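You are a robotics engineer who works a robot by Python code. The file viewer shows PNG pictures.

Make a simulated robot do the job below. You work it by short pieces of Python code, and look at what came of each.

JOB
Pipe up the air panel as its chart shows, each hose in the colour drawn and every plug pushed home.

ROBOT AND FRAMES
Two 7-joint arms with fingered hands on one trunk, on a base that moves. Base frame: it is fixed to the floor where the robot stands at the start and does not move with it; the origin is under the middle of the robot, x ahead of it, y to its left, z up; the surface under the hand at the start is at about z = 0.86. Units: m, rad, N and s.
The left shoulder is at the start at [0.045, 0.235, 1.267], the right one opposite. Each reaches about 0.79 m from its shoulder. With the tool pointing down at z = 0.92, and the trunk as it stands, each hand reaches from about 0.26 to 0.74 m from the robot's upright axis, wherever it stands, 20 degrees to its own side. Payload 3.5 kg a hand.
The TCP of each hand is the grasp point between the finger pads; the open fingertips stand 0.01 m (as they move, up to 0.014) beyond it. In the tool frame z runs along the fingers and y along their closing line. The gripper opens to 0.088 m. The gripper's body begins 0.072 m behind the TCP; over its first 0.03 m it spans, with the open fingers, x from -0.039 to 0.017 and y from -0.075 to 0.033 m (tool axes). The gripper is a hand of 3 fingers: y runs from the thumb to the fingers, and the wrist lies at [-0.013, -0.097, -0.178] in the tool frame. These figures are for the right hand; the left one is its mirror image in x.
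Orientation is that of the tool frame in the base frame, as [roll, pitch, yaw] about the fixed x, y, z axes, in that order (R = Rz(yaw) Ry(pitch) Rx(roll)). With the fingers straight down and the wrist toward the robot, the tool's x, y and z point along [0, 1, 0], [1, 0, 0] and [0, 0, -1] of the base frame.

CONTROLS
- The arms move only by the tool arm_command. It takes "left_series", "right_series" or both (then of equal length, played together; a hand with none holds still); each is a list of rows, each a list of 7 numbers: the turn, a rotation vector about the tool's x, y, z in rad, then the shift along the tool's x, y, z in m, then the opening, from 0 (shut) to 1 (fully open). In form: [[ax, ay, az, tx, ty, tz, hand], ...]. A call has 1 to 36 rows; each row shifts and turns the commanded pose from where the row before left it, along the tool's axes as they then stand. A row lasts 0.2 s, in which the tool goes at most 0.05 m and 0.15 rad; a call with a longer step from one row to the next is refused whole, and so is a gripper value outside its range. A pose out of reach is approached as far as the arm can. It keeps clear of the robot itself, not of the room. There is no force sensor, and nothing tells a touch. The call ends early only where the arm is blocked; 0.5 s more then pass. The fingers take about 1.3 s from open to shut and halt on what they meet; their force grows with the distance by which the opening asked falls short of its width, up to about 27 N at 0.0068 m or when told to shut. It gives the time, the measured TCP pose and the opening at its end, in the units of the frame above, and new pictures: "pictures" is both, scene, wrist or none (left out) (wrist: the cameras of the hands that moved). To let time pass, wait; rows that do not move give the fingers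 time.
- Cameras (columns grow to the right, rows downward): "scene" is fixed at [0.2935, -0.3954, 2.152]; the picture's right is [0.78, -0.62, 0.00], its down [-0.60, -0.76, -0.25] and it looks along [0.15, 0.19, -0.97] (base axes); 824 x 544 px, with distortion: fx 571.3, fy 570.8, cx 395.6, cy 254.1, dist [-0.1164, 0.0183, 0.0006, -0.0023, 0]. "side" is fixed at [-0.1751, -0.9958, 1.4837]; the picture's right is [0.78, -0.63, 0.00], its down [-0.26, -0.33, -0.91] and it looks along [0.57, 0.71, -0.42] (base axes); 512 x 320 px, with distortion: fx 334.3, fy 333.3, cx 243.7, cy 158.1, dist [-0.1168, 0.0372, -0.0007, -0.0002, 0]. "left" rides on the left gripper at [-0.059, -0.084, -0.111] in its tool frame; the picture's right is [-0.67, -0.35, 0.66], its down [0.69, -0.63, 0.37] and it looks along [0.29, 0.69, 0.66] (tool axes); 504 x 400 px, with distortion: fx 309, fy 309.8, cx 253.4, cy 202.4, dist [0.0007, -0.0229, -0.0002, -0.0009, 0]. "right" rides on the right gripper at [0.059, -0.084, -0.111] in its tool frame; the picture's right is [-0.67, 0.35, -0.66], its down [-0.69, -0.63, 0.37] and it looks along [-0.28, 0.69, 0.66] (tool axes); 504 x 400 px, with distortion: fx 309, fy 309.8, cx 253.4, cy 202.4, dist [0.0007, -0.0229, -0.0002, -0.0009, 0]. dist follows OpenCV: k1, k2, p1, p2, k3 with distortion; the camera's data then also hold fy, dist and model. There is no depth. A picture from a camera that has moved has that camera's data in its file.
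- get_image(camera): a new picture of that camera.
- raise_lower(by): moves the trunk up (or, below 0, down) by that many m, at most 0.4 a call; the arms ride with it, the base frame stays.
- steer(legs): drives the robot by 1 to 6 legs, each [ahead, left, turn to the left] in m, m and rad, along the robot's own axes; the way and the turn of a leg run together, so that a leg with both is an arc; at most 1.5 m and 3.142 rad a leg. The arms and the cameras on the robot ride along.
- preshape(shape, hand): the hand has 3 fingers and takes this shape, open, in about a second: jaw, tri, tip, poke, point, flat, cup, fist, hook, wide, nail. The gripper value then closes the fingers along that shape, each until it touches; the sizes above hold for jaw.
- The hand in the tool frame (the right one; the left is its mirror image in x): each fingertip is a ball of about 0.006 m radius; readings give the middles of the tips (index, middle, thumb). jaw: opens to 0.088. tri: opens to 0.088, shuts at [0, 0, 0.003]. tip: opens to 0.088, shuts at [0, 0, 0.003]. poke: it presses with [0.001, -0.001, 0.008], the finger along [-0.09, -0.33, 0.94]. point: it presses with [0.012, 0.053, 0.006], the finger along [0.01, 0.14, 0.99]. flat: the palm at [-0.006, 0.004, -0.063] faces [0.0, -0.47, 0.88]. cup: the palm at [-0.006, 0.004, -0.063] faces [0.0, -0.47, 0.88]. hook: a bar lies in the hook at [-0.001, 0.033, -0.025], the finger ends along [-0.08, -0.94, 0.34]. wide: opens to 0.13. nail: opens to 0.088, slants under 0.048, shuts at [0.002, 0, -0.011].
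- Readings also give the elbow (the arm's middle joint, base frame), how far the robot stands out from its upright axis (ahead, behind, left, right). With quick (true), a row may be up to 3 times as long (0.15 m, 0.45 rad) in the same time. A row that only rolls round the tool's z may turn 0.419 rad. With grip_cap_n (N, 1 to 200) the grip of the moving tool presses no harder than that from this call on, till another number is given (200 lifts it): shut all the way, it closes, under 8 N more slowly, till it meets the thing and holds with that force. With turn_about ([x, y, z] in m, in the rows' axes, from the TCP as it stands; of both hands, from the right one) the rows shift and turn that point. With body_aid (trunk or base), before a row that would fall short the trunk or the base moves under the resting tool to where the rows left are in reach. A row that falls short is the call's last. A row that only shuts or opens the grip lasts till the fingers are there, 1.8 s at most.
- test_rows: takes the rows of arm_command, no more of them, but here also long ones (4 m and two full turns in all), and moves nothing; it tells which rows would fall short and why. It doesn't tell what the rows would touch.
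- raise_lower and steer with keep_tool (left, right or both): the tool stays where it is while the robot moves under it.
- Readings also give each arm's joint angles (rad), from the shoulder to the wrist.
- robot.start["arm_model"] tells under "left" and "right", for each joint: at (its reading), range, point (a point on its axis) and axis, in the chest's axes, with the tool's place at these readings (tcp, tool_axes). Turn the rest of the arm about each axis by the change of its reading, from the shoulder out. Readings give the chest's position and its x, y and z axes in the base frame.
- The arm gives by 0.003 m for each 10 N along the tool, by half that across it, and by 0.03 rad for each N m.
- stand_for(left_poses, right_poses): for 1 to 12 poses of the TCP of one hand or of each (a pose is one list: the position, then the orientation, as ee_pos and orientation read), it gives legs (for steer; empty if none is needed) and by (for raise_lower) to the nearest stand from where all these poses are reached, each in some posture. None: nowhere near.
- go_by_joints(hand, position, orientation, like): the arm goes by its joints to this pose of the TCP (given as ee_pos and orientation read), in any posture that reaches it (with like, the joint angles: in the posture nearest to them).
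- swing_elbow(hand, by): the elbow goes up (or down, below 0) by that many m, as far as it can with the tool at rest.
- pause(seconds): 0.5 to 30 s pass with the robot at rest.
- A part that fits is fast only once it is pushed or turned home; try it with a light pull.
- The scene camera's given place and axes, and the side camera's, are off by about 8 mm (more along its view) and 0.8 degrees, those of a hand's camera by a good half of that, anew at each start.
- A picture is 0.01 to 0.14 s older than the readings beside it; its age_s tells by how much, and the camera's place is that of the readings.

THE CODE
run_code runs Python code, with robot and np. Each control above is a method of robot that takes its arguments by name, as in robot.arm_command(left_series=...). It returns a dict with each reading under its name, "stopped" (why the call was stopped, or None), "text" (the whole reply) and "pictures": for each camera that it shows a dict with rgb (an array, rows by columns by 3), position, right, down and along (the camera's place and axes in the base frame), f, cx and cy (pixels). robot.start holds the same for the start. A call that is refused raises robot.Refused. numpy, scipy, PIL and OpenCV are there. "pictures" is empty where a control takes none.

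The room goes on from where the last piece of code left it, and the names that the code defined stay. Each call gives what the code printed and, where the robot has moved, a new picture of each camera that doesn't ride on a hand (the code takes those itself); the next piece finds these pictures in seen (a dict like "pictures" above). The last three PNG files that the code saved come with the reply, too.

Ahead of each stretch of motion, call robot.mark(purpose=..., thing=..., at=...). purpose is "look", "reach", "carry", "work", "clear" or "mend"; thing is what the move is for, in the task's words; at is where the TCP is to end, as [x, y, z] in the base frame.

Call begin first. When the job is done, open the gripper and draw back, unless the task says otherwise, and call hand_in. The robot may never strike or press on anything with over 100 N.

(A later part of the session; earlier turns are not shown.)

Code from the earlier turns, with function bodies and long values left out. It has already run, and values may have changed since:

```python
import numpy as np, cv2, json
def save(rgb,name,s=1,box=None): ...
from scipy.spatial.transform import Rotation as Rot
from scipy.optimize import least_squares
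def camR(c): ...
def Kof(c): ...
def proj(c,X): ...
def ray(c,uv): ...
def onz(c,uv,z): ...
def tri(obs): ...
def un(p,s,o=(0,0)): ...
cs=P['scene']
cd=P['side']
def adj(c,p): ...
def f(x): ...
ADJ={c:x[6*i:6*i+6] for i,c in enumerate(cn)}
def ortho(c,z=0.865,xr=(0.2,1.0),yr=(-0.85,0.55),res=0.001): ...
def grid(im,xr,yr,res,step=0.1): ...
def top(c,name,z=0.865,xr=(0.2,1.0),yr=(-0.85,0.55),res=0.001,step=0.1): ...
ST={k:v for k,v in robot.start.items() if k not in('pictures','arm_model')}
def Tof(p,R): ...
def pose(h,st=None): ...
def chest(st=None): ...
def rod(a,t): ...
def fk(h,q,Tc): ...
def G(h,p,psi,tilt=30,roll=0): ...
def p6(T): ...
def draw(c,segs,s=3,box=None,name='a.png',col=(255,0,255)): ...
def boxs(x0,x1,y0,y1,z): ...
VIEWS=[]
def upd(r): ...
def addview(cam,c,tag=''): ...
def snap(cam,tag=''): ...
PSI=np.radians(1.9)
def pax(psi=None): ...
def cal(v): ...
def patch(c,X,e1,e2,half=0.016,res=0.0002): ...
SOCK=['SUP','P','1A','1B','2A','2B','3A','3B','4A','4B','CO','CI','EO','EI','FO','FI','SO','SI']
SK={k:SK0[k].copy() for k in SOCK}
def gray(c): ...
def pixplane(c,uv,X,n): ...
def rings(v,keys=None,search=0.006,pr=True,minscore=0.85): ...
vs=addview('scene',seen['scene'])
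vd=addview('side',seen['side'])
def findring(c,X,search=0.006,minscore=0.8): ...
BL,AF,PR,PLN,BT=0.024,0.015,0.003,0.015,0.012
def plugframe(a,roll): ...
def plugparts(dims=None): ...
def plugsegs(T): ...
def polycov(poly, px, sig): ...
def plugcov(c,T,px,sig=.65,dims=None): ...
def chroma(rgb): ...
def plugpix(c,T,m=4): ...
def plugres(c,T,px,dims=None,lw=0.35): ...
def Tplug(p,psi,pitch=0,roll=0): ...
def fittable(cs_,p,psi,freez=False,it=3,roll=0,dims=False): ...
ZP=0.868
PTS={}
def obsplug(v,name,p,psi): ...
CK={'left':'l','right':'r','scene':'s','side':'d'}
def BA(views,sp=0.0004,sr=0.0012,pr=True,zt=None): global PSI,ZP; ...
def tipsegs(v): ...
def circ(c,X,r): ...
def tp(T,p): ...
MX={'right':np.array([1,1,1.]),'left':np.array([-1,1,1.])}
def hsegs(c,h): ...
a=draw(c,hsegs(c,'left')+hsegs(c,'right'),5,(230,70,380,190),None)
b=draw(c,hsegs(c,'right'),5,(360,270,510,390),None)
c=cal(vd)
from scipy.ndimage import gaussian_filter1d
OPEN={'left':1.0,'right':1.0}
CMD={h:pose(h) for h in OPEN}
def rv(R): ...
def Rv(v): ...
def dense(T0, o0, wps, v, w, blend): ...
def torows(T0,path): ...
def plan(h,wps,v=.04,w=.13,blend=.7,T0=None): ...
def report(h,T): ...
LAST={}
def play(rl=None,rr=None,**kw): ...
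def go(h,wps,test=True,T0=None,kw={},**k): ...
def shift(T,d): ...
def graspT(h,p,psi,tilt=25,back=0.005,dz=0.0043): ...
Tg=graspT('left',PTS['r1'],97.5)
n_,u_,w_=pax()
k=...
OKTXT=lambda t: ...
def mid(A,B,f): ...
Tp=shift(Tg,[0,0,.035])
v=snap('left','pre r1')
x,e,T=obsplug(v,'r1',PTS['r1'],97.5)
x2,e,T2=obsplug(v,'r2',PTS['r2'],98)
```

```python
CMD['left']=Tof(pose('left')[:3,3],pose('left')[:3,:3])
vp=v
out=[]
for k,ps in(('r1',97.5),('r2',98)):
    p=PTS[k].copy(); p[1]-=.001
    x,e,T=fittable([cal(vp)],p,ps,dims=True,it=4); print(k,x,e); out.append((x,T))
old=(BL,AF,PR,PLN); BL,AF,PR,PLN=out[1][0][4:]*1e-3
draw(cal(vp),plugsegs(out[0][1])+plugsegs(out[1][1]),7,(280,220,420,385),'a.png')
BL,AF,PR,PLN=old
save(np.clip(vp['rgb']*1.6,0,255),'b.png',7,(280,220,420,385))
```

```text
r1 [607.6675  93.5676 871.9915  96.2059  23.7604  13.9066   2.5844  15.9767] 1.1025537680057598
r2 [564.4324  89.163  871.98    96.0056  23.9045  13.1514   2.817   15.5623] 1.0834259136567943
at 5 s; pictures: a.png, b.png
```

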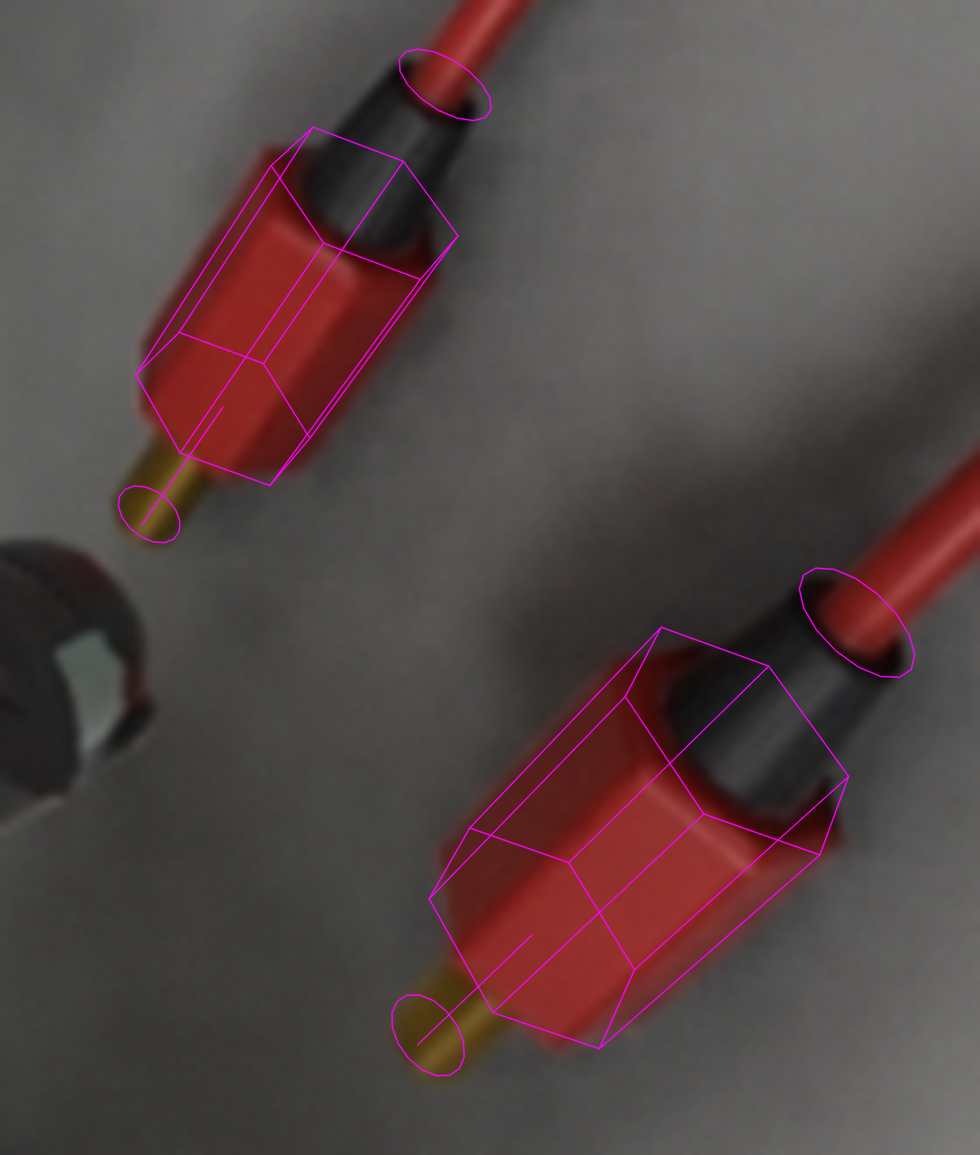

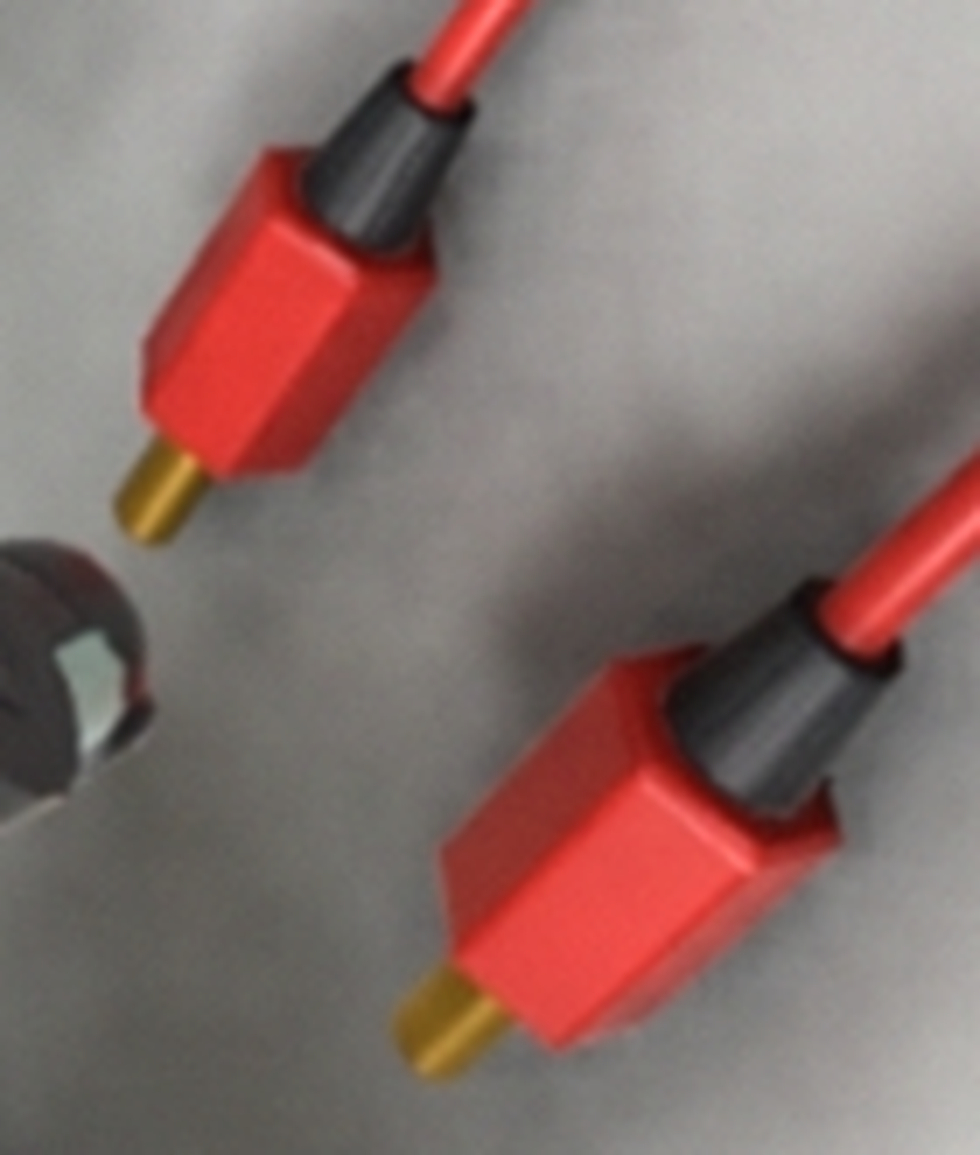

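```python
def fittable(cs_,p,psi,freez=False,it=3,roll=30,dims=False,freeroll=False,freepitch=False):
    x=np.r_[np.array(p)*1e3,psi,BL*1e3,AF*1e3,PR*1e3,PLN*1e3,roll/5,0]; idx=[0,1,3]+([2] if freez else [])+([4,5,6,7] if dims else [])+([8] if freeroll else [])+([9] if freepitch else [])
    mk=lambda x:Tplug(x[:3]*1e-3,np.radians(x[3]),np.radians(x[9]),np.radians(x[8]*5))
    for i in range(it):
        pxs=[plugpix(c,mk(x),5 if i==0 else 3) for c in cs_]
        def f(y):
            z=x.copy(); z[idx]+=y; return np.concatenate([plugres(c,mk(z),px,np.r_[z[4:8]*1e-3,BT]) for c,px in zip(cs_,pxs)])
        s=least_squares(lambda y:f(y-1),np.ones(len(idx)),diff_step=.02,loss='soft_l1',max_nfev=25); x[idx]+=s.x-1
    T=mk(x); x[8]*=5
    return x,s.fun.std(),T
out=[]
for k,ps in(('r1',97.5),('r2',98)):
    p=PTS[k].copy(); p[1]-=.002
    x,e,T=fittable([cal(vp)],p,ps,dims=True,it=4,freeroll=True); print(k,x,e); out.append((x,T))
for k,ps in(('y1',56),('y2',62),('b1',53)):
    print(k,fittable([cal(VIEWS[3])],PTS[k],ps,dims=True,it=4,freeroll=True)[:2],fittable([cal(VIEWS[3])],PTS[k],ps,roll=0,dims=True,it=4,freeroll=True)[:2])
old=(BL,AF,PR,PLN); BL,AF,PR,PLN=out[1][0][4:8]*1e-3
draw(cal(vp),plugsegs(out[0][1])+plugsegs(out[1][1]),7,(280,220,420,385),'a.png')
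BL,AF,PR,PLN=old
```

```text
r1 [607.9618  94.0439 871.9915  96.3586  23.6716  13.4928   2.5076  15.8704  30.4332   0.    ] 0.5495358122131119
r2 [564.2741  88.9818 871.98    96.3259  23.7126  13.5024   2.7606  15.8516  30.8556   0.    ] 0.5366062861020235
y1 (array([ 522.768 , -391.1608,  871.9835,   57.0145,   23.7203,   13.7276,    2.554 ,   14.381 ,   43.3396,    0.    ]), np.float64(0.7781731221364597)) (array([ 522.7595, -391.1664,  871.9835,   57.017 ,   23.7348,   13.7257,    2.5566,   14.3854,  -16.6556,    0.    ]), np.float64(0.7805143786182175))
y2 (array([ 483.3244, -369.1242,  871.9927,   63.1415,   23.495 ,   13.7282,    2.4935,   14.449 ,   50.2796,    0.    ]), np.float64(0.7422440369766989)) (array([ 483.3228, -369.1219,  871.9927,   63.1426,   23.4971,   13.7259,    2.4964,   14.4448,   -9.7243,    0.    ]), np.float64(0.7426341923921044))
b1 (array([ 569.6267, -189.9281,  871.9735,   51.9635,   23.9529,   13.4622,    2.8667,   15.2096,   32.3083,    0.    ]), np.float64(0.5749623751658567)) (array([ 569.618 , -189.9332,  871.9735,   51.9776,   23.9633,   13.4676,    2.8812,   15.2009,  -27.6914,    0.    ]), np.float64(0.5744461279317225))
at 5 s; pictures: a.png
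```

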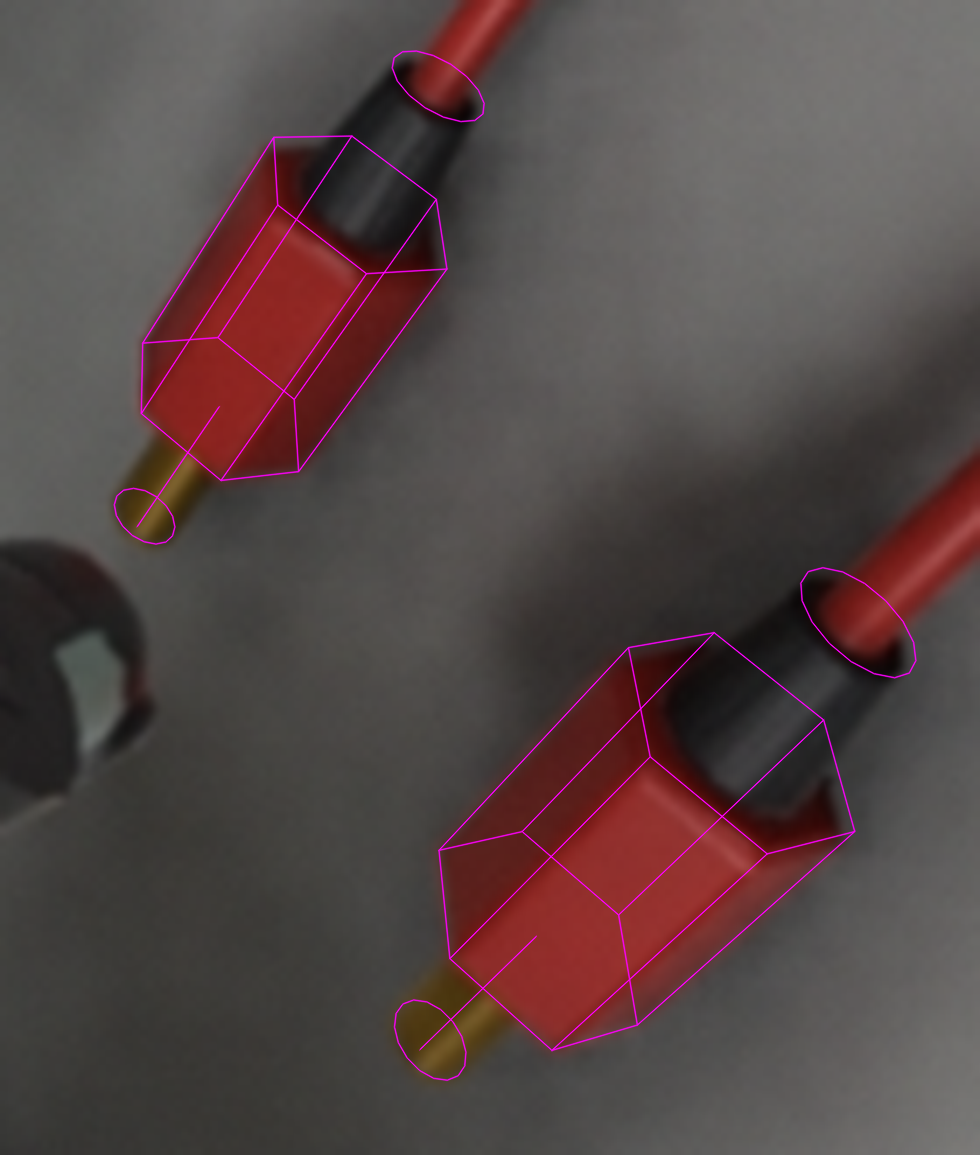

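```python
BL,AF,PR,PLN=.0238,.0136,.0028,.0157
def obsplug(v,name,p,psi,roll=30,store=True):
    c=cal(v); x,e,T=fittable([c],[p[0],p[1],ZP],psi,roll=roll,freeroll=True)
    if store: v.setdefault('pts',{})[name]=proj(c,T[:3,3])[0]; PTS.setdefault(name,T[:3,3].copy())
    return x[[0,1,2,3,8]],round(e,2),T
for k,ps,ii in(('r1',97,(0,2)),('r2',97,(0,2)),('b1',52,(1,3)),('y1',56,(1,3)),('y2',62,(1,3)),('b3',-33,(0,)),('b4',-33,(0,))):
    for i in ii: print(k,i,obsplug(VIEWS[i],k,PTS[k],ps)[:2])
for k in('r1','r2'): print(k,obsplug(vp,k,PTS[k]-[0,.002,0],96.5)[:2])
BA(VIEWS); print(PTS)
for k in('r1','r2'): print(k,obsplug(vp,k,PTS[k],96.5)[:2])
draw(cal(vp),tipsegs(vp),6,(190,190,330,350),'a.png')
```

```text
r1 0 (array([607.9743,  95.9267, 871.9804,  96.6951,  31.8062]), np.float64(0.59))
r1 2 (array([606.9306,  96.3034, 871.9804,  96.5457,  28.8912]), np.float64(0.71))
r2 0 (array([564.3167,  90.7897, 871.9804,  96.5845,  32.4914]), np.float64(0.62))
r2 2 (array([563.1646,  91.2191, 871.9804,  96.7152,  27.8167]), np.float64(0.74))
b1 1 (array([ 571.1962, -189.2919,  871.9804,   52.0351,   36.1555]), np.float64(0.58))
b1 3 (array([ 569.564 , -189.9618,  871.9804,   51.911 ,   32.3046]), np.float64(0.59))
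y1 1 (array([ 524.2701, -391.095 ,  871.9804,   57.3271,   44.1428]), np.float64(0.68))
y1 3 (array([ 522.7049, -391.2209,  871.9804,   56.9036,   43.2665]), np.float64(0.82))
y2 1 (array([ 484.795 , -368.9098,  871.9804,   63.0905,   50.4441]), np.float64(0.75))
y2 3 (array([ 483.3057, -369.1479,  871.9804,   62.995 ,   50.1982]), np.float64(0.83))
b3 0 (array([595.8232, 251.0463, 871.9804, -33.8317,  29.8399]), np.float64(0.52))
b4 0 (array([572.9808, 212.6345, 871.9804, -30.7301,  30.686 ]), np.float64(0.56))
r1 (array([607.9752,  93.98  , 871.9804,  96.2948,  30.5364]), np.float64(0.58))
r2 (array([564.2881,  88.9361, 871.9804,  96.2951,  30.4947]), np.float64(0.56))
l [1.2 1.9 4.2 4.3 2.1 4.3] +- [2.1 2.2 1.8 2.6 1.8 2.3]
r [ 2.4  0.9  0.9 -1.3 -1.8 -7.6] +- [2.  2.2 1.9 2.8 1.9 2.4]
s [ -3.3  -0.7   1.9   1.3 -15.1  -0.1] +- [4.1 3.9 3.2 2.9 3.1 3.2]
d [-0.6  1.3  1.1  3.5  3.7 -4.1] +- [4.4 4.2 3.9 3.1 3.4 3.7]
ZP 0.8694 +- 0.0016 psi 1.73 2B [ 0.6764 -0.1905  0.9231] [0.0023 0.0021 0.0017] rms 0.4368641874141379
left start 0.05 0.11 [-0.2  0.2 -0.3 -0.1  0.6 -0. ]
right start 0.04 0.09 [-0.   0.4 -0.2 -0.8 -0.5 -0.2]
left  0.04 0.08 [ 0.2 -0.4  0.4  0.6 -0.4  0.2]
right  0.03 0.14 [ 0.1 -0.3  0.2  0.7  0.4 -0.2]
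scene  0.38 1.09 None
side  0.16 0.53 None
left pre r1 0.04 0.08 [-0.   0.2 -0.  -0.3  0.   0.1]
{'r1': array([0.6087, 0.0965, 0.8694]), 'r2': array([0.5649, 0.0915, 0.8694]), 'b1': array([ 0.5711, -0.1898,  0.8694]), 'y1': array([ 0.5238, -0.3914,  0.8694]), 'y2': array([ 0.4844, -0.3692,  0.8694]), 'b3': array([0.5967, 0.2516, 0.8694]), 'b4': array([0.5739, 0.2132, 0.8694])}
r1 (array([608.9717,  96.3959, 869.3991,  96.2615,  30.4249]), np.float64(0.58))
r2 (array([565.0382,  91.3964, 869.3991,  96.232 ,  30.7112]), np.float64(0.56))
at 5 s; pictures: a.png
```

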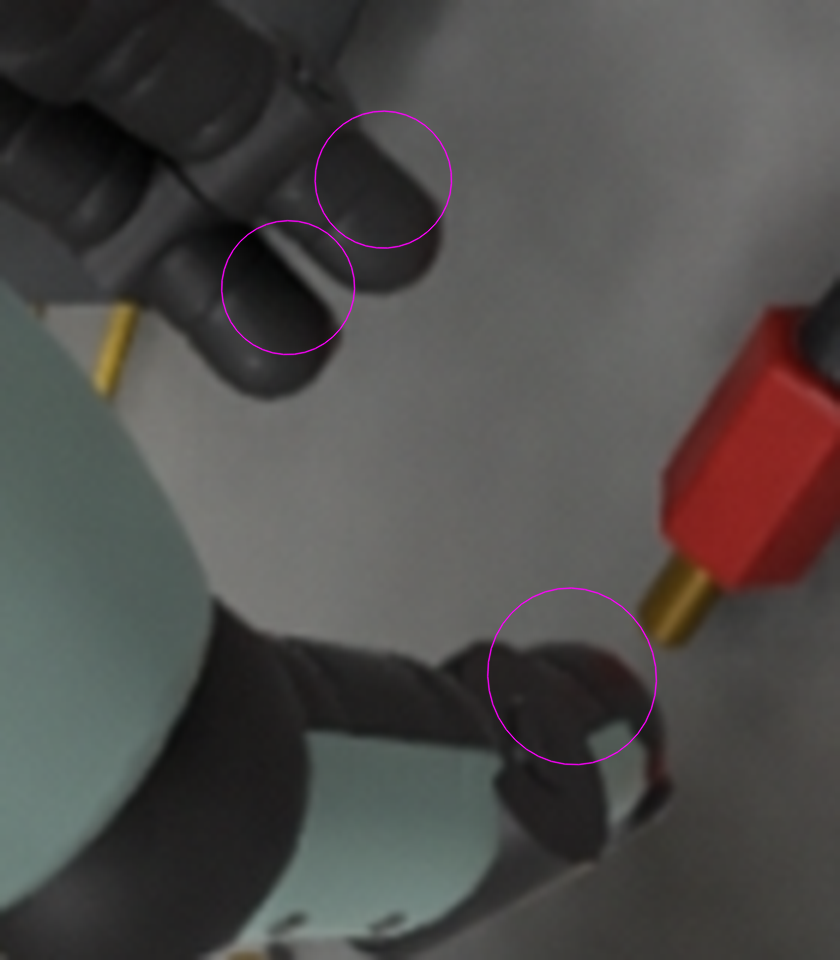

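```python
import inspect
vp['tipobs']=[(vp['tips'][0],un((379,232),6,(190,190))),(vp['tips'][1],un((274,337),6,(190,190))),(vp['tips'][2],un((583,730),6,(190,190)))]
VIEWS[2]['tipobs']=[(VIEWS[2]['tips'][0],un((338,186),4,(150,150))),(VIEWS[2]['tips'][1],un((283,250),4,(150,150)))]
VIEWS[3]['tipobs']=[(VIEWS[3]['tips'][0],un((533,166),4,(130,150))),(VIEWS[3]['tips'][1],un((595,231),4,(130,150)))]
TIPSIG=3.0
def BA(views,sp=0.0004,sr=0.0012,pr=True,zt=None,npr=12):
    global PSI,ZP
    views=[v for v in views if v.get('rings') or v.get('pts')]
    pn=sorted({k for v in views for k in v.get('pts',{})}); cn=['l','r','s','d']; hv=[i for i,v in enumerate(views) if v['cam'] in('left','right')]
    x0=np.r_[np.concatenate([ADJ[c] for c in cn]),np.array([SK[k] for k in SOCK]).ravel(),np.array([PTS[k] for k in pn]).ravel(),ZP,PSI,np.concatenate([views[i].get('dv',np.zeros(6)) for i in hv])]
    i1=24+54; i2=i1+3*len(pn); R0s=[camR(v) for v in views]
    def pj(v,R0,p,X):
        R1=R0@rod(p[3:]/(np.linalg.norm(p[3:])+1e-15),np.linalg.norm(p[3:])); Xc=(np.array(X)-v['position']-R0@p[:3])@R1
        x=Xc[:,0]/Xc[:,2]; y=Xc[:,1]/Xc[:,2]; k1,k2,p1,p2,k3=v['dist']; r2=x*x+y*y; d=1+k1*r2+k2*r2*r2
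        return np.c_[v['f']*(x*d+2*p1*x*y+p2*(r2+2*x*x))+v['cx'],v['fy']*(y*d+p1*(r2+2*y*y)+2*p2*x*y)+v['cy']]
    def f(x,full=False):
        S=dict(zip(SOCK,x[24:i1].reshape(-1,3))); Pp=dict(zip(pn,x[i1:i2].reshape(-1,3))); zp,psi=x[i2:i2+2]; dv=x[i2+2:].reshape(-1,6); r=[]; info=[]
        for i,v in enumerate(views):
            j=cn.index(CK[v['cam']]); p=x[6*j:6*j+6].copy(); hand=i in hv
            if v.get('tipobs'): r.append((pj(v,R0s[i],p,[tp(v['T'],a) for a,b in v['tipobs']])-[b for a,b in v['tipobs']]).ravel()/TIPSIG)
            if hand: d=dv[hv.index(i)]; p=p+d; k=v.get('loose',1); r+=[d[:3]/sp/k,d[3:]/sr/k]
            R_=v.get('rings',{}); Q=v.get('pts',{})
            X=[S[k] for k in R_]+[Pp[k] for k in Q]; U=list(R_.values())+list(Q.values())
            e=pj(v,R0s[i],p,X)-np.array(U); w=np.r_[np.full(len(R_),.12 if hand else .45),np.full(len(Q),.3 if hand else .45)]
            r.append((e/w[:,None]).ravel())
            if full: info.append((v['cam'],v['tag'],np.sqrt((e**2).mean()),np.abs(e).max(),dv[hv.index(i)]*1e3 if hand else None))
        for j,c in enumerate(cn):
            s=1 if c in 'sd' else .55; r+=[x[6*j:6*j+3]/(0.006*s),x[6*j+3:6*j+6]/(0.009*s)]
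        n,u,w=pax(psi); A=np.array([S[k] for k in SOCK]); d=A@n; r.append((d-d.mean())/0.0002)
        for g in(['P','1B','2B','3B','4B'],['1A','2A','3A','4A'],['CO','CI','FO','FI'],['EO','EI','SO','SI']):
            z=np.array([S[k][2] for k in g]); r.append((z-z.mean())/0.00007)
        r.append(np.array([(S[a]-S[b])@u for a,b in(('1A','1B'),('2A','2B'),('3A','3B'),('4A','4B'),('CO','EO'),('CI','EI'),('FO','SO'),('FI','SI'))])/0.00007)
        r.append(np.diff([S[k]@u for k in['1B','2B','3B','4B']],2)/0.0001); r.append([((S['CI']-S['CO'])-(S['FO']-S['FI']))@u/0.0001])
        r.append(np.array([Pp[k][2]-zp for k in pn])/0.0003)
        if zt: r.append([(zp-zt[0])/zt[1]])
        return info if full else np.concatenate(r)
    s=least_squares(f,x0,loss='soft_l1',f_scale=2,x_scale=1e-3,max_nfev=15); x=s.x
    sd=np.sqrt(np.diag(np.linalg.inv(s.jac.T@s.jac)))
    for j,c in enumerate(cn): ADJ[c]=x[6*j:6*j+6].copy()
    SK.update(zip(SOCK,x[24:i1].reshape(-1,3).copy())); PTS.update(zip(pn,x[i1:i2].reshape(-1,3).copy())); ZP,PSI=x[i2:i2+2]
    for j,i in enumerate(hv): views[i]['dv']=x[i2+2+6*j:i2+8+6*j]
    if pr:
        for j,c in enumerate(cn): print(c,np.round(ADJ[c]*1e3,1),'+-',np.round(sd[6*j:6*j+6]*1e3,1))
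        print('ZP %.4f +- %.4f psi %.2f'%(ZP,sd[i2],np.degrees(PSI)),'2B',SK['2B'],sd[24+15:24+18],'rms',s.fun.std())
        for it in f(x,True)[-npr:]: print(it[0],it[1],'%.2f %.2f'%it[2:4],None if it[4] is None else np.round(it[4],1))
BA(VIEWS)
for k in('r1','r2'): print(k,obsplug(vp,k,PTS[k],96.5)[:2])
draw(cal(vp),tipsegs(vp),6,(190,190,330,350),'a.png')
```

```text
l [ 1.  -1.   5.9  5.   2.6  5.2] +- [0.7 0.7 1.3 2.4 1.7 2. ]
r [ 3.9  0.2  2.8 -2.  -1.  -6.5] +- [1.  1.  1.4 2.8 1.8 2. ]
s [ -1.9  -1.2   2.2   1.5 -13.9   1.2] +- [3.9 3.8 2.6 2.8 2.9 2.8]
d [-0.   1.3  1.5  3.7  5.6 -4. ] +- [4.3 4.1 3.5 3.1 3.1 3.6]
ZP 0.8694 +- 0.0010 psi 1.64 2B [ 0.679  -0.192   0.9233] [0.0013 0.0009 0.0012] rms 0.44610497806212845
left start 0.04 0.09 [-0.2  0.3 -0.3 -0.1  0.6  0.1]
right start 0.04 0.09 [ 0.   0.4 -0.2 -0.9 -0.5 -0.2]
left  0.04 0.07 [ 0.2 -0.4  0.4  0.5 -0.4  0.2]
right  0.03 0.13 [ 0.1 -0.3  0.2  0.7  0.4 -0.1]
scene  0.38 1.06 None
side  0.16 0.52 None
left pre r1 0.02 0.03 [-0.   0.2 -0.1 -0.3 -0.   0. ]
r1 (array([611.9253,  94.7999, 869.4054,  96.1421,  30.5543]), np.float64(0.58))
r2 (array([568.2018,  89.9063, 869.4054,  96.128 ,  30.566 ]), np.float64(0.56))
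at 5 s; pictures: a.png
```

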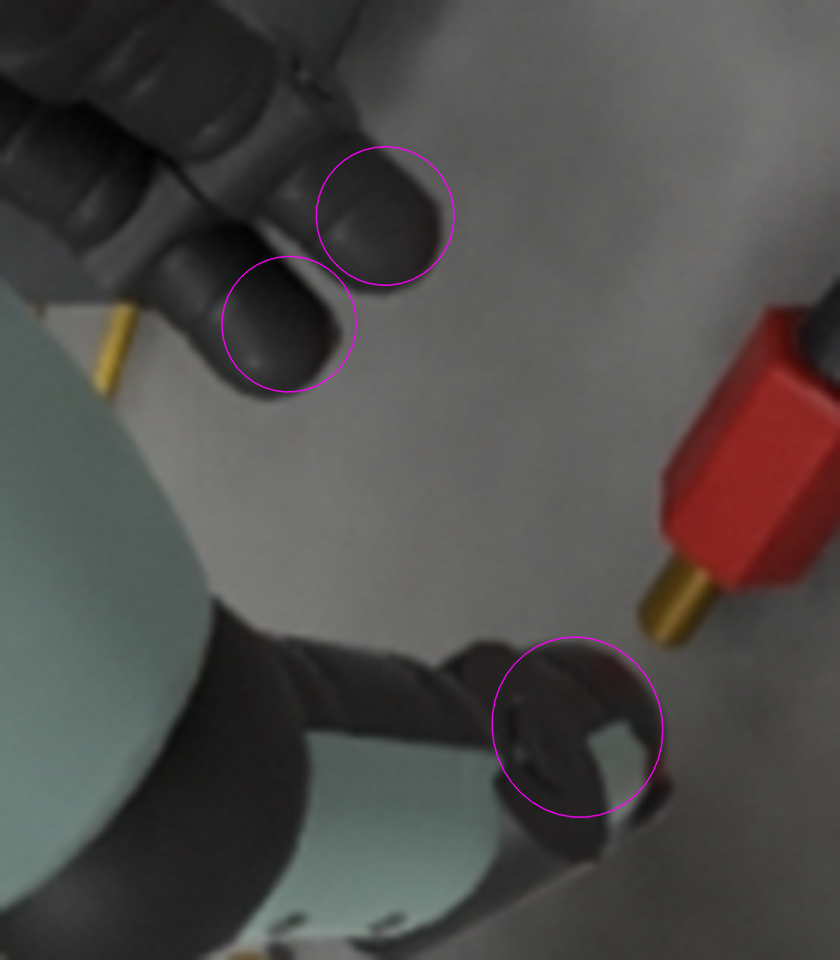

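```python
Tg=graspT('left',[.6119,.0948],96.1,25,0.005,0.0036)
r=go('left',[(Tg,.34)],v=.015)
print(ST['left_fingertips'],[tp(pose('left'),p) for p in ST['left_fingertips']])
v=snap('left','at r1'); x,e,T=obsplug(v,'r2',PTS['r2'],96.5); print(x,e)
T1=Tplug(np.array([.6119,.0948,ZP]),np.radians(96.1),0,np.radians(30.5))
draw(cal(v),tipsegs(v)+plugsegs(T1),6,(200,190,350,350),'a.png'); save(v['rgb'],'l.png',2)
```

```text
left at [0.6111 0.0891 0.8734] err mm [-1.33 -0.73  0.39] mrad [ 2.2 -4.9  4.4] open 0.0303 
  q [1.773, 0.571, -1.571, 1.442, 1.541, -1.881, 1.897] elbow [0.3961, 0.2665, 1.1189] chest [0.0355, -0.0014, 1.0948]
[[-0.0054, 0.0209, 0.003], [0.0082, 0.0214, 0.0028], [-0.0002, -0.0213, 0.0025]] [array([0.6323, 0.0878, 0.8685]), array([0.6314, 0.1   , 0.8745]), array([0.5898, 0.0876, 0.8709])]
[570.1295  89.3214 869.4054  96.239   30.1124] 0.51
at 7 s; pictures: scene, side, a.png, l.png
```

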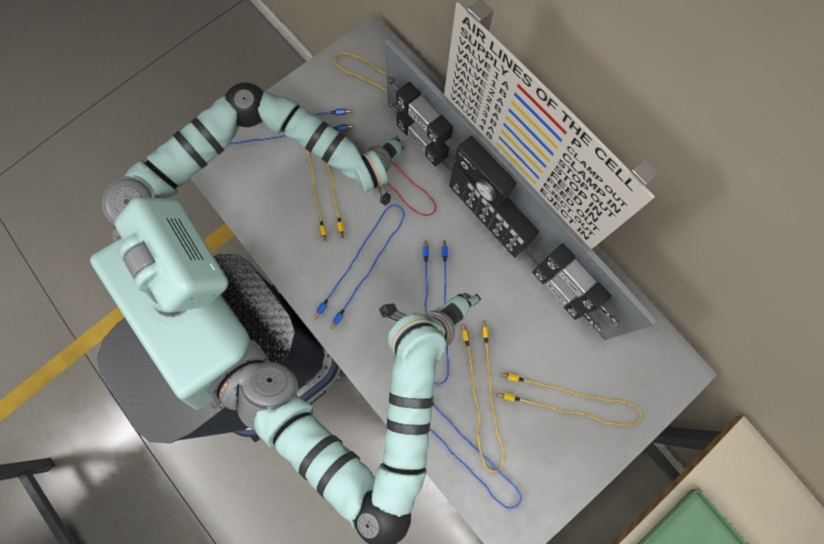

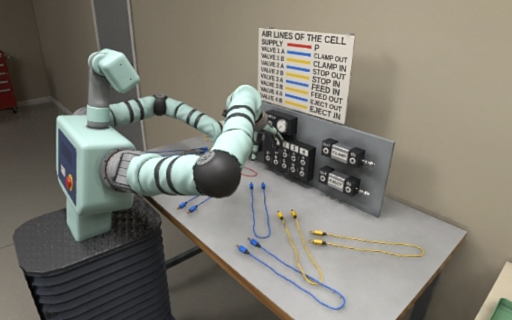

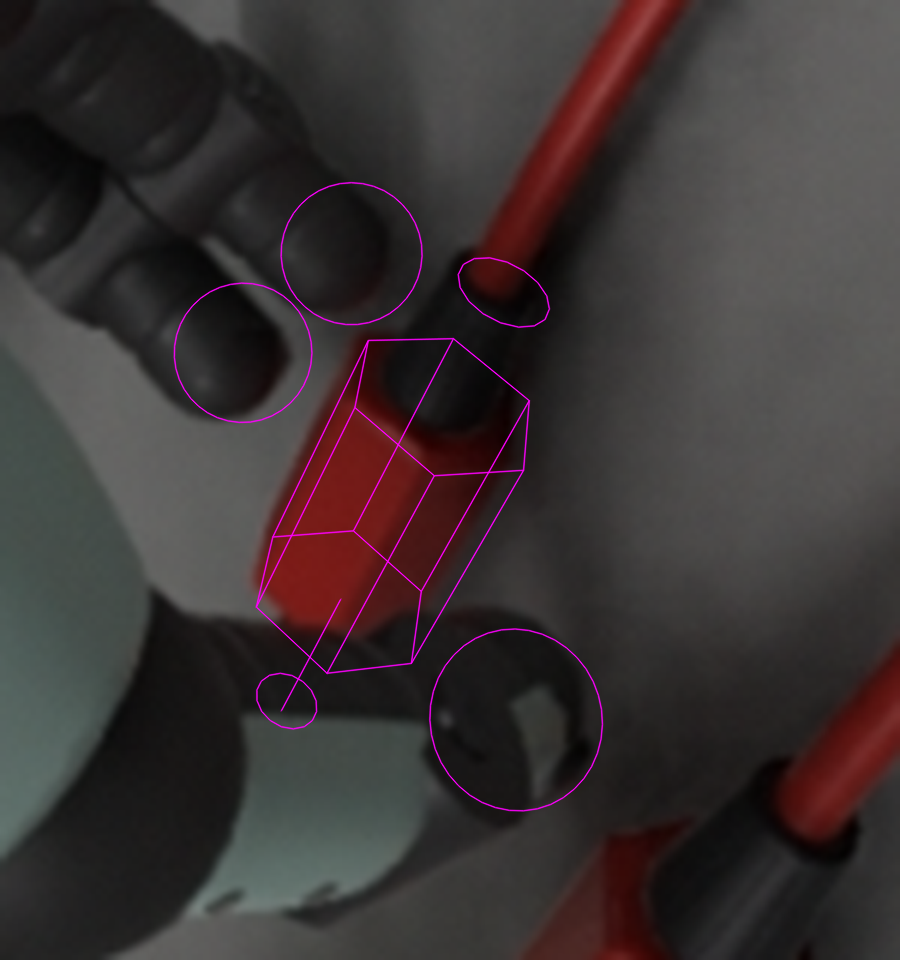

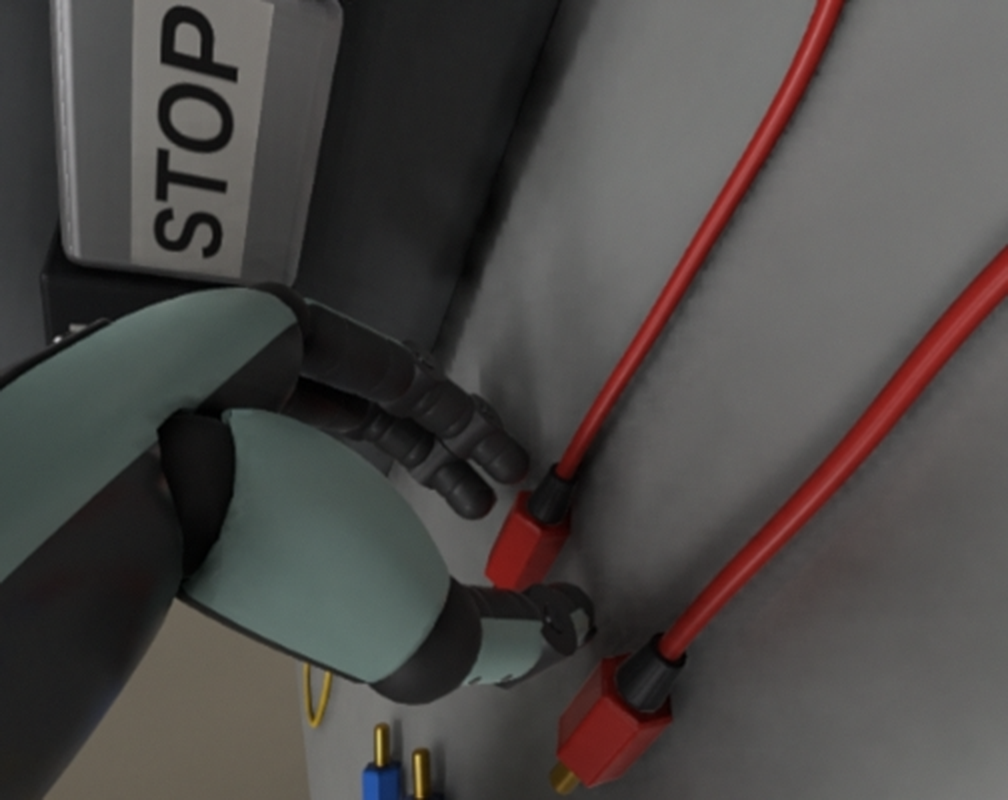

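```python
def camT(c): return Tof(c['position'],camR(c))
for q in VIEWS:
    if q['cam'] in('left','right'):
        M=np.linalg.inv(q['T'])@camT(q); print(q['cam'],q['tag'],M[:3,3]*1e3,rv(M[:3,:3])*1e3,q['age_s'])
g=robot.get_image(camera='left'); print(g['text'],g['taken']); print(g['pictures']['left']['position'],v['position'])
print(LAST['r']['text'])
print(np.abs(g['pictures']['left']['rgb'].astype(float)-v['rgb']).mean())
```

```text
left start [ -60.9866  -85.0509 -111.2257] [ -723.9862  -818.1421 -2283.0037] 0.027
right start [  59.6355  -84.5615 -108.9464] [-726.1854  817.2952 2283.3058] 0.019
left  [ -60.1552  -84.756  -111.8373] [ -723.3283  -817.2954 -2283.0935] 0.042
right  [  58.8795  -83.9258 -110.3172] [-724.3774  818.5223 2286.2929] 0.034
left pre r1 [ -59.1705  -86.2848 -112.8605] [ -726.7393  -816.356  -2280.4147] 0.019
left at r1 [ -58.5695  -83.3587 -112.2622] [ -725.5226  -819.929  -2283.7767] 0.017
taken 
[ 0.539  -0.0202  0.9498] [ 0.539  -0.0202  0.9498]
time: 6.6
left_ee_pos: [0.6111, 0.0891, 0.8734]
left_orientation: [3.136, -0.438, 1.684]
left_opening: 0.0303
left_shape: jaw
left_fingertips: [[-0.0054, 0.0209, 0.003], [0.0082, 0.0214, 0.0028], [-0.0002, -0.0213, 0.0025]]
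left_joint angles: [1.773, 0.571, -1.571, 1.442, 1.541, -1.881, 1.897]
left_elbow: [0.3961, 0.2665, 1.1189]
right_ee_pos: [0.4558, -0.3261, 1.0787]
right_orientation: [-3.138, 0.0, 1.572]
right_opening: 0.0875
right_shape: jaw
right_fingertips: [[0.0052, 0.0492, 0.0018], [-0.0091, 0.0501, 0.0025], [0.0, -0.0499, 0.0004]]
right_joint angles: [1.22, 1.841, -0.545, 2.168, -2.004, 1.564, -2.787]
right_elbow: [0.1429, -0.5197, 1.1912]
left joints allow a turn about the tool's z of: [1.92, -1.222]
trunk travel left (down, up): [-0.175, 0.28]
robot x, y, heading: [0.0033, 0.0025, 0.003]
stands out: [0.664, 0.23, 0.333, 0.594]
chest position: [0.0355, -0.0014, 1.0948]
chest axes: [[0.978, 0.0003, -0.2085], [0.0, 1.0, 0.0013], [0.2085, -0.0012, 0.978]]
13.993164682539682
at 7 s; pictures: none, as the robot has not moved
```

```python
MT={'left':Tof([-.0593,-.0844,-.1112],Rv([-.7250,-.8179,-2.2833])),'right':Tof([.0593,-.0844,-.1112],Rv([-.7250,.8179,2.2833]))}
def setT(v,T):
    v['T']=T; C=T@MT[v['cam']]; v['position']=C[:3,3]; v['right'],v['down'],v['along']=C[:3,:3].T
for q in VIEWS:
    if q['cam'] in MT and 'Tread' not in q:
        q['Tread']=q['T']; q['Tcam']=camT(q)@np.linalg.inv(MT[q['cam']]); setT(q,mid(q['Tread'],q['Tcam'],.5))
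va=v
va['tipobs']=[(va['tips'][0],un((330,257),6,(200,190))),(va['tips'][1],un((224,357),6,(200,190))),(va['tips'][2],un((502,698),6,(200,190)))]
obsplug(va,'r2',PTS['r2'],96.2)
VIEWS[2]['loose']=VIEWS[3]['loose']=1.5
BA(VIEWS,sp=.0007,sr=.0015)
def calx(v):
    return adj(v,ADJ[CK[v['cam']]]+v.get('dv',0))
print(PTS['r1'],PTS['r2'])
for q in (vp,va):
    print(q['tag'],q['Tread'][:3,3],q['Tcam'][:3,3],(camT(calx(q))@np.linalg.inv(camT(cal(q)))@q['T'])[:3,3])
T1=Tplug(PTS['r1'],np.radians(96.1),0,np.radians(30.5))
a=draw(calx(va),plugsegs(T1),6,(200,190,350,350),None); b=draw(cal(va),tipsegs(va),6,(200,190,350,350),None); save(np.maximum(a,b),'a.png')
```

```text
l [ 0.6 -0.6  5.1  6.6  2.8  5.1] +- [0.6 0.6 1.4 2.6 2.  2.2]
r [ 3.6  0.9  3.2 -2.  -0.5 -5.3] +- [1.1 1.1 1.5 3.  2.  2.2]
s [ -2.   -0.7  -0.2   2.  -13.6   1.6] +- [3.9 3.8 2.8 2.8 2.9 2.9]
d [ 0.4  1.8 -0.3  3.9  5.8 -4. ] +- [4.3 4.2 3.6 3.1 3.1 3.7]
ZP 0.8687 +- 0.0011 psi 1.61 2B [ 0.68   -0.1922  0.9229] [0.0013 0.001  0.0013] rms 0.4173307061539451
left start 0.03 0.09 [ 0.   0.1 -0.2  0.3  0.5  0.1]
right start 0.04 0.12 [-0.   0.4 -0.1 -0.5 -0.2 -0.7]
left  0.02 0.04 [ 0.3 -0.6  1.1  0.6 -0.5  0.4]
right  0.03 0.12 [ 0.5 -0.7  0.5  0.6  0.5  0.7]
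scene  0.37 1.06 None
side  0.16 0.51 None
left pre r1 0.03 0.05 [-0.1  0.   0.1 -0.  -0.1 -0. ]
left at r1 0.03 0.04 [-0.2  0.6 -0.2 -0.4 -0.1  0.1]
[0.6128 0.0956 0.8687] [0.5689 0.0907 0.8686]
pre r1 [0.6114 0.0912 0.909 ] [0.6096 0.0905 0.9107] [0.6106 0.091  0.9099]
at r1 [0.6111 0.0891 0.8734] [0.6122 0.0894 0.8748] [0.6111 0.0896 0.8743]
at 7 s; pictures: a.png
```

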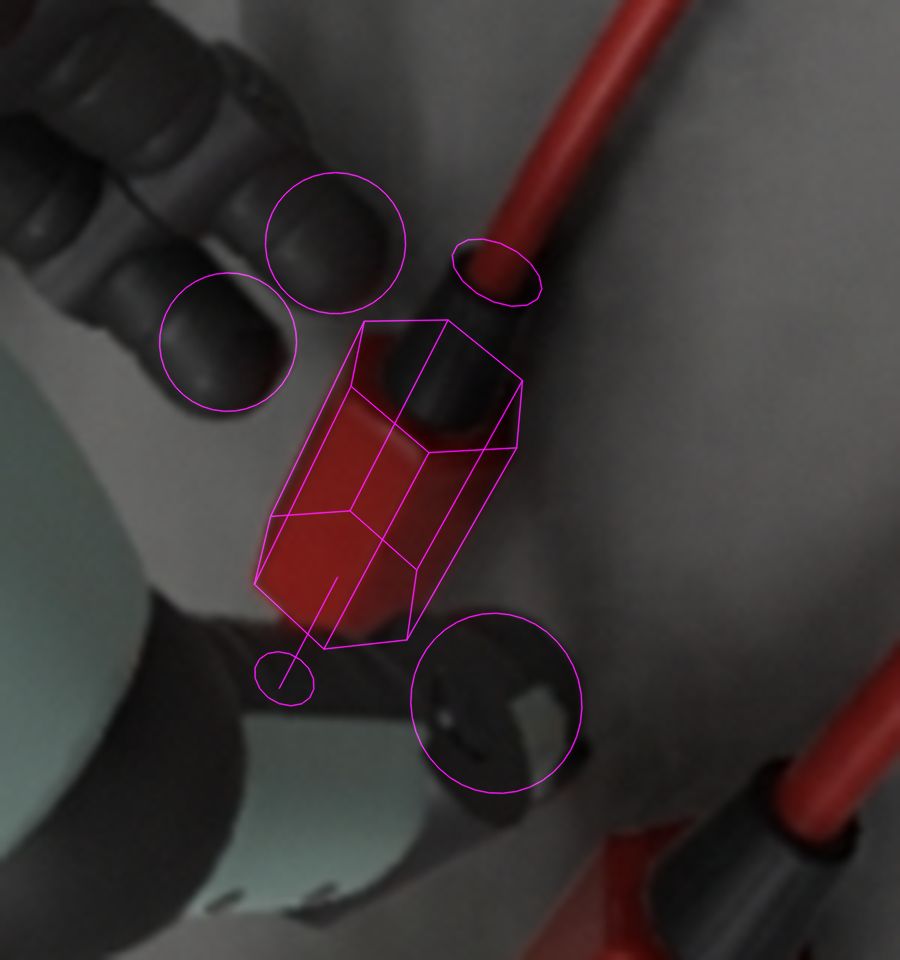

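```python
def truepose(v): return camT(calx(v))@np.linalg.inv(camT(cal(v)))@v['T']
EST={'left':truepose(va),'right':mid(pose('right'),truepose(VIEWS[3]),.3)}; VAR={'left':.3,'right':1.}   # variance in units of one reading's
def fuse(h,T,var=1.):
    k=VAR[h]/(VAR[h]+var); EST[h]=mid(EST[h],T,k); VAR[h]*=1-k
def camreading(h,c): return camT(c)@np.linalg.inv(MT[h])
def play(rl=None,rr=None,contact=(),**kw):
    ser={h:list(r) for h,r in(('left',rl),('right',rr)) if r}; n=max(len(r) for r in ser.values())
    for h,r in ser.items(): r+=[[0]*6+[r[-1][6]]]*(n-len(r))
    for i in range(0,n,36):
        r=upd(robot.arm_command(**{h+'_series':x[i:i+36] for h,x in ser.items()},**kw)); LAST['r']=r
        for h,x in ser.items():
            OPEN[h]=x[i:i+36][-1][6]; T0=EST[h]
            for row in x[i:i+36]: EST[h]=EST[h]@Tof(row[3:6],Rv(row[:3]))
            VAR[h]+=.02+(np.linalg.norm(EST[h][:3,3]-T0[:3,3])/.2)**2+(np.linalg.norm(rv(T0[:3,:3].T@EST[h][:3,:3]))/1.2)**2
            if r['stopped']: EST[h]=pose(h); VAR[h]=1.
            elif h not in contact:
                LAST[h+'dev']=pose(h)[:3,3]-EST[h][:3,3]
                if np.linalg.norm(LAST[h+'dev'])>.005: print('!! far from command',h,LAST[h+'dev'])
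                fuse(h,pose(h))
        if r['stopped']: print('STOPPED',r['stopped']); print(r['text']); break
    return r
FUSED={}
def snap(cam,tag='',contact=False):
    v=addview(cam,robot.get_image(camera=cam)['pictures'][cam],tag)
    if cam in MT:
        v['Tread']=v['T']; v['Tcam']=camreading(cam,v); key=tuple(np.round(v['position'],5))
        if contact: setT(v,mid(v['Tread'],v['Tcam'],.5))
        else:
            if FUSED.get(cam)!=key: fuse(cam,v['Tcam']); FUSED[cam]=key
            setT(v,EST[cam].copy())
    return v
def plan(h,wps,v=.04,w=.13,blend=.7,T0=None):
    T0=EST[h] if T0 is None else T0; path=dense(T0,OPEN[h],wps,v,w,blend); return torows(T0,path),path
def go(h,wps,test=True,T0=None,kw={},pre=[],post=[],**k):
    rows,path=plan(h,wps,T0=T0,**k); rows=pre+rows+post
    if test:
        t=robot.test_rows(**{h+'_series':rows[:36]})['text']
        if test=='show': print(len(rows),t); return
        if not OKTXT(t): print('TEST',t); raise RuntimeError('out of reach')
    r=play(**{'rl' if h=='left' else 'rr':rows},**kw); report(h,wps[-1][0]); return r
SHUT=[[0,0,0,0,0,0,0.]]
Tg=graspT('left',PTS['r1'],96.1,25,0.005,0.0038)
r=go('left',[(Tg,.26)],v=.005,blend=.3,post=SHUT)
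print(ST['left_fingertips'],[tp(EST['left'],p) for p in ST['left_fingertips']])
v=snap('left','closed r1'); vc=v
T1=Tplug(PTS['r1'],np.radians(96.1),0,np.radians(30.5))
draw(cal(v),tipsegs(v)+plugsegs(T1),6,(200,190,350,350),'a.png'); save(np.clip(v['rgb']*2.,0,255),'b.png',6,(200,190,350,350))
```

```text
left at [0.6131 0.0905 0.873 ] err mm [-0.28 -0.16  0.55] mrad [1.9 7.1 7. ] open 0.0065 
  q [1.77, 0.565, -1.564, 1.419, 1.546, -1.874, 1.873] elbow [0.3941, 0.2666, 1.118] chest [0.0352, -0.0013, 1.0948]
[[-0.0052, 0.0054, 0.0042], [0.0096, 0.0047, 0.0033], [0.0004, -0.0157, 0.0029]] [array([0.619 , 0.0883, 0.8666]), array([0.6169, 0.1012, 0.8737]), array([0.5975, 0.0905, 0.8702])]
at 9 s; pictures: scene, side, a.png, b.png
```

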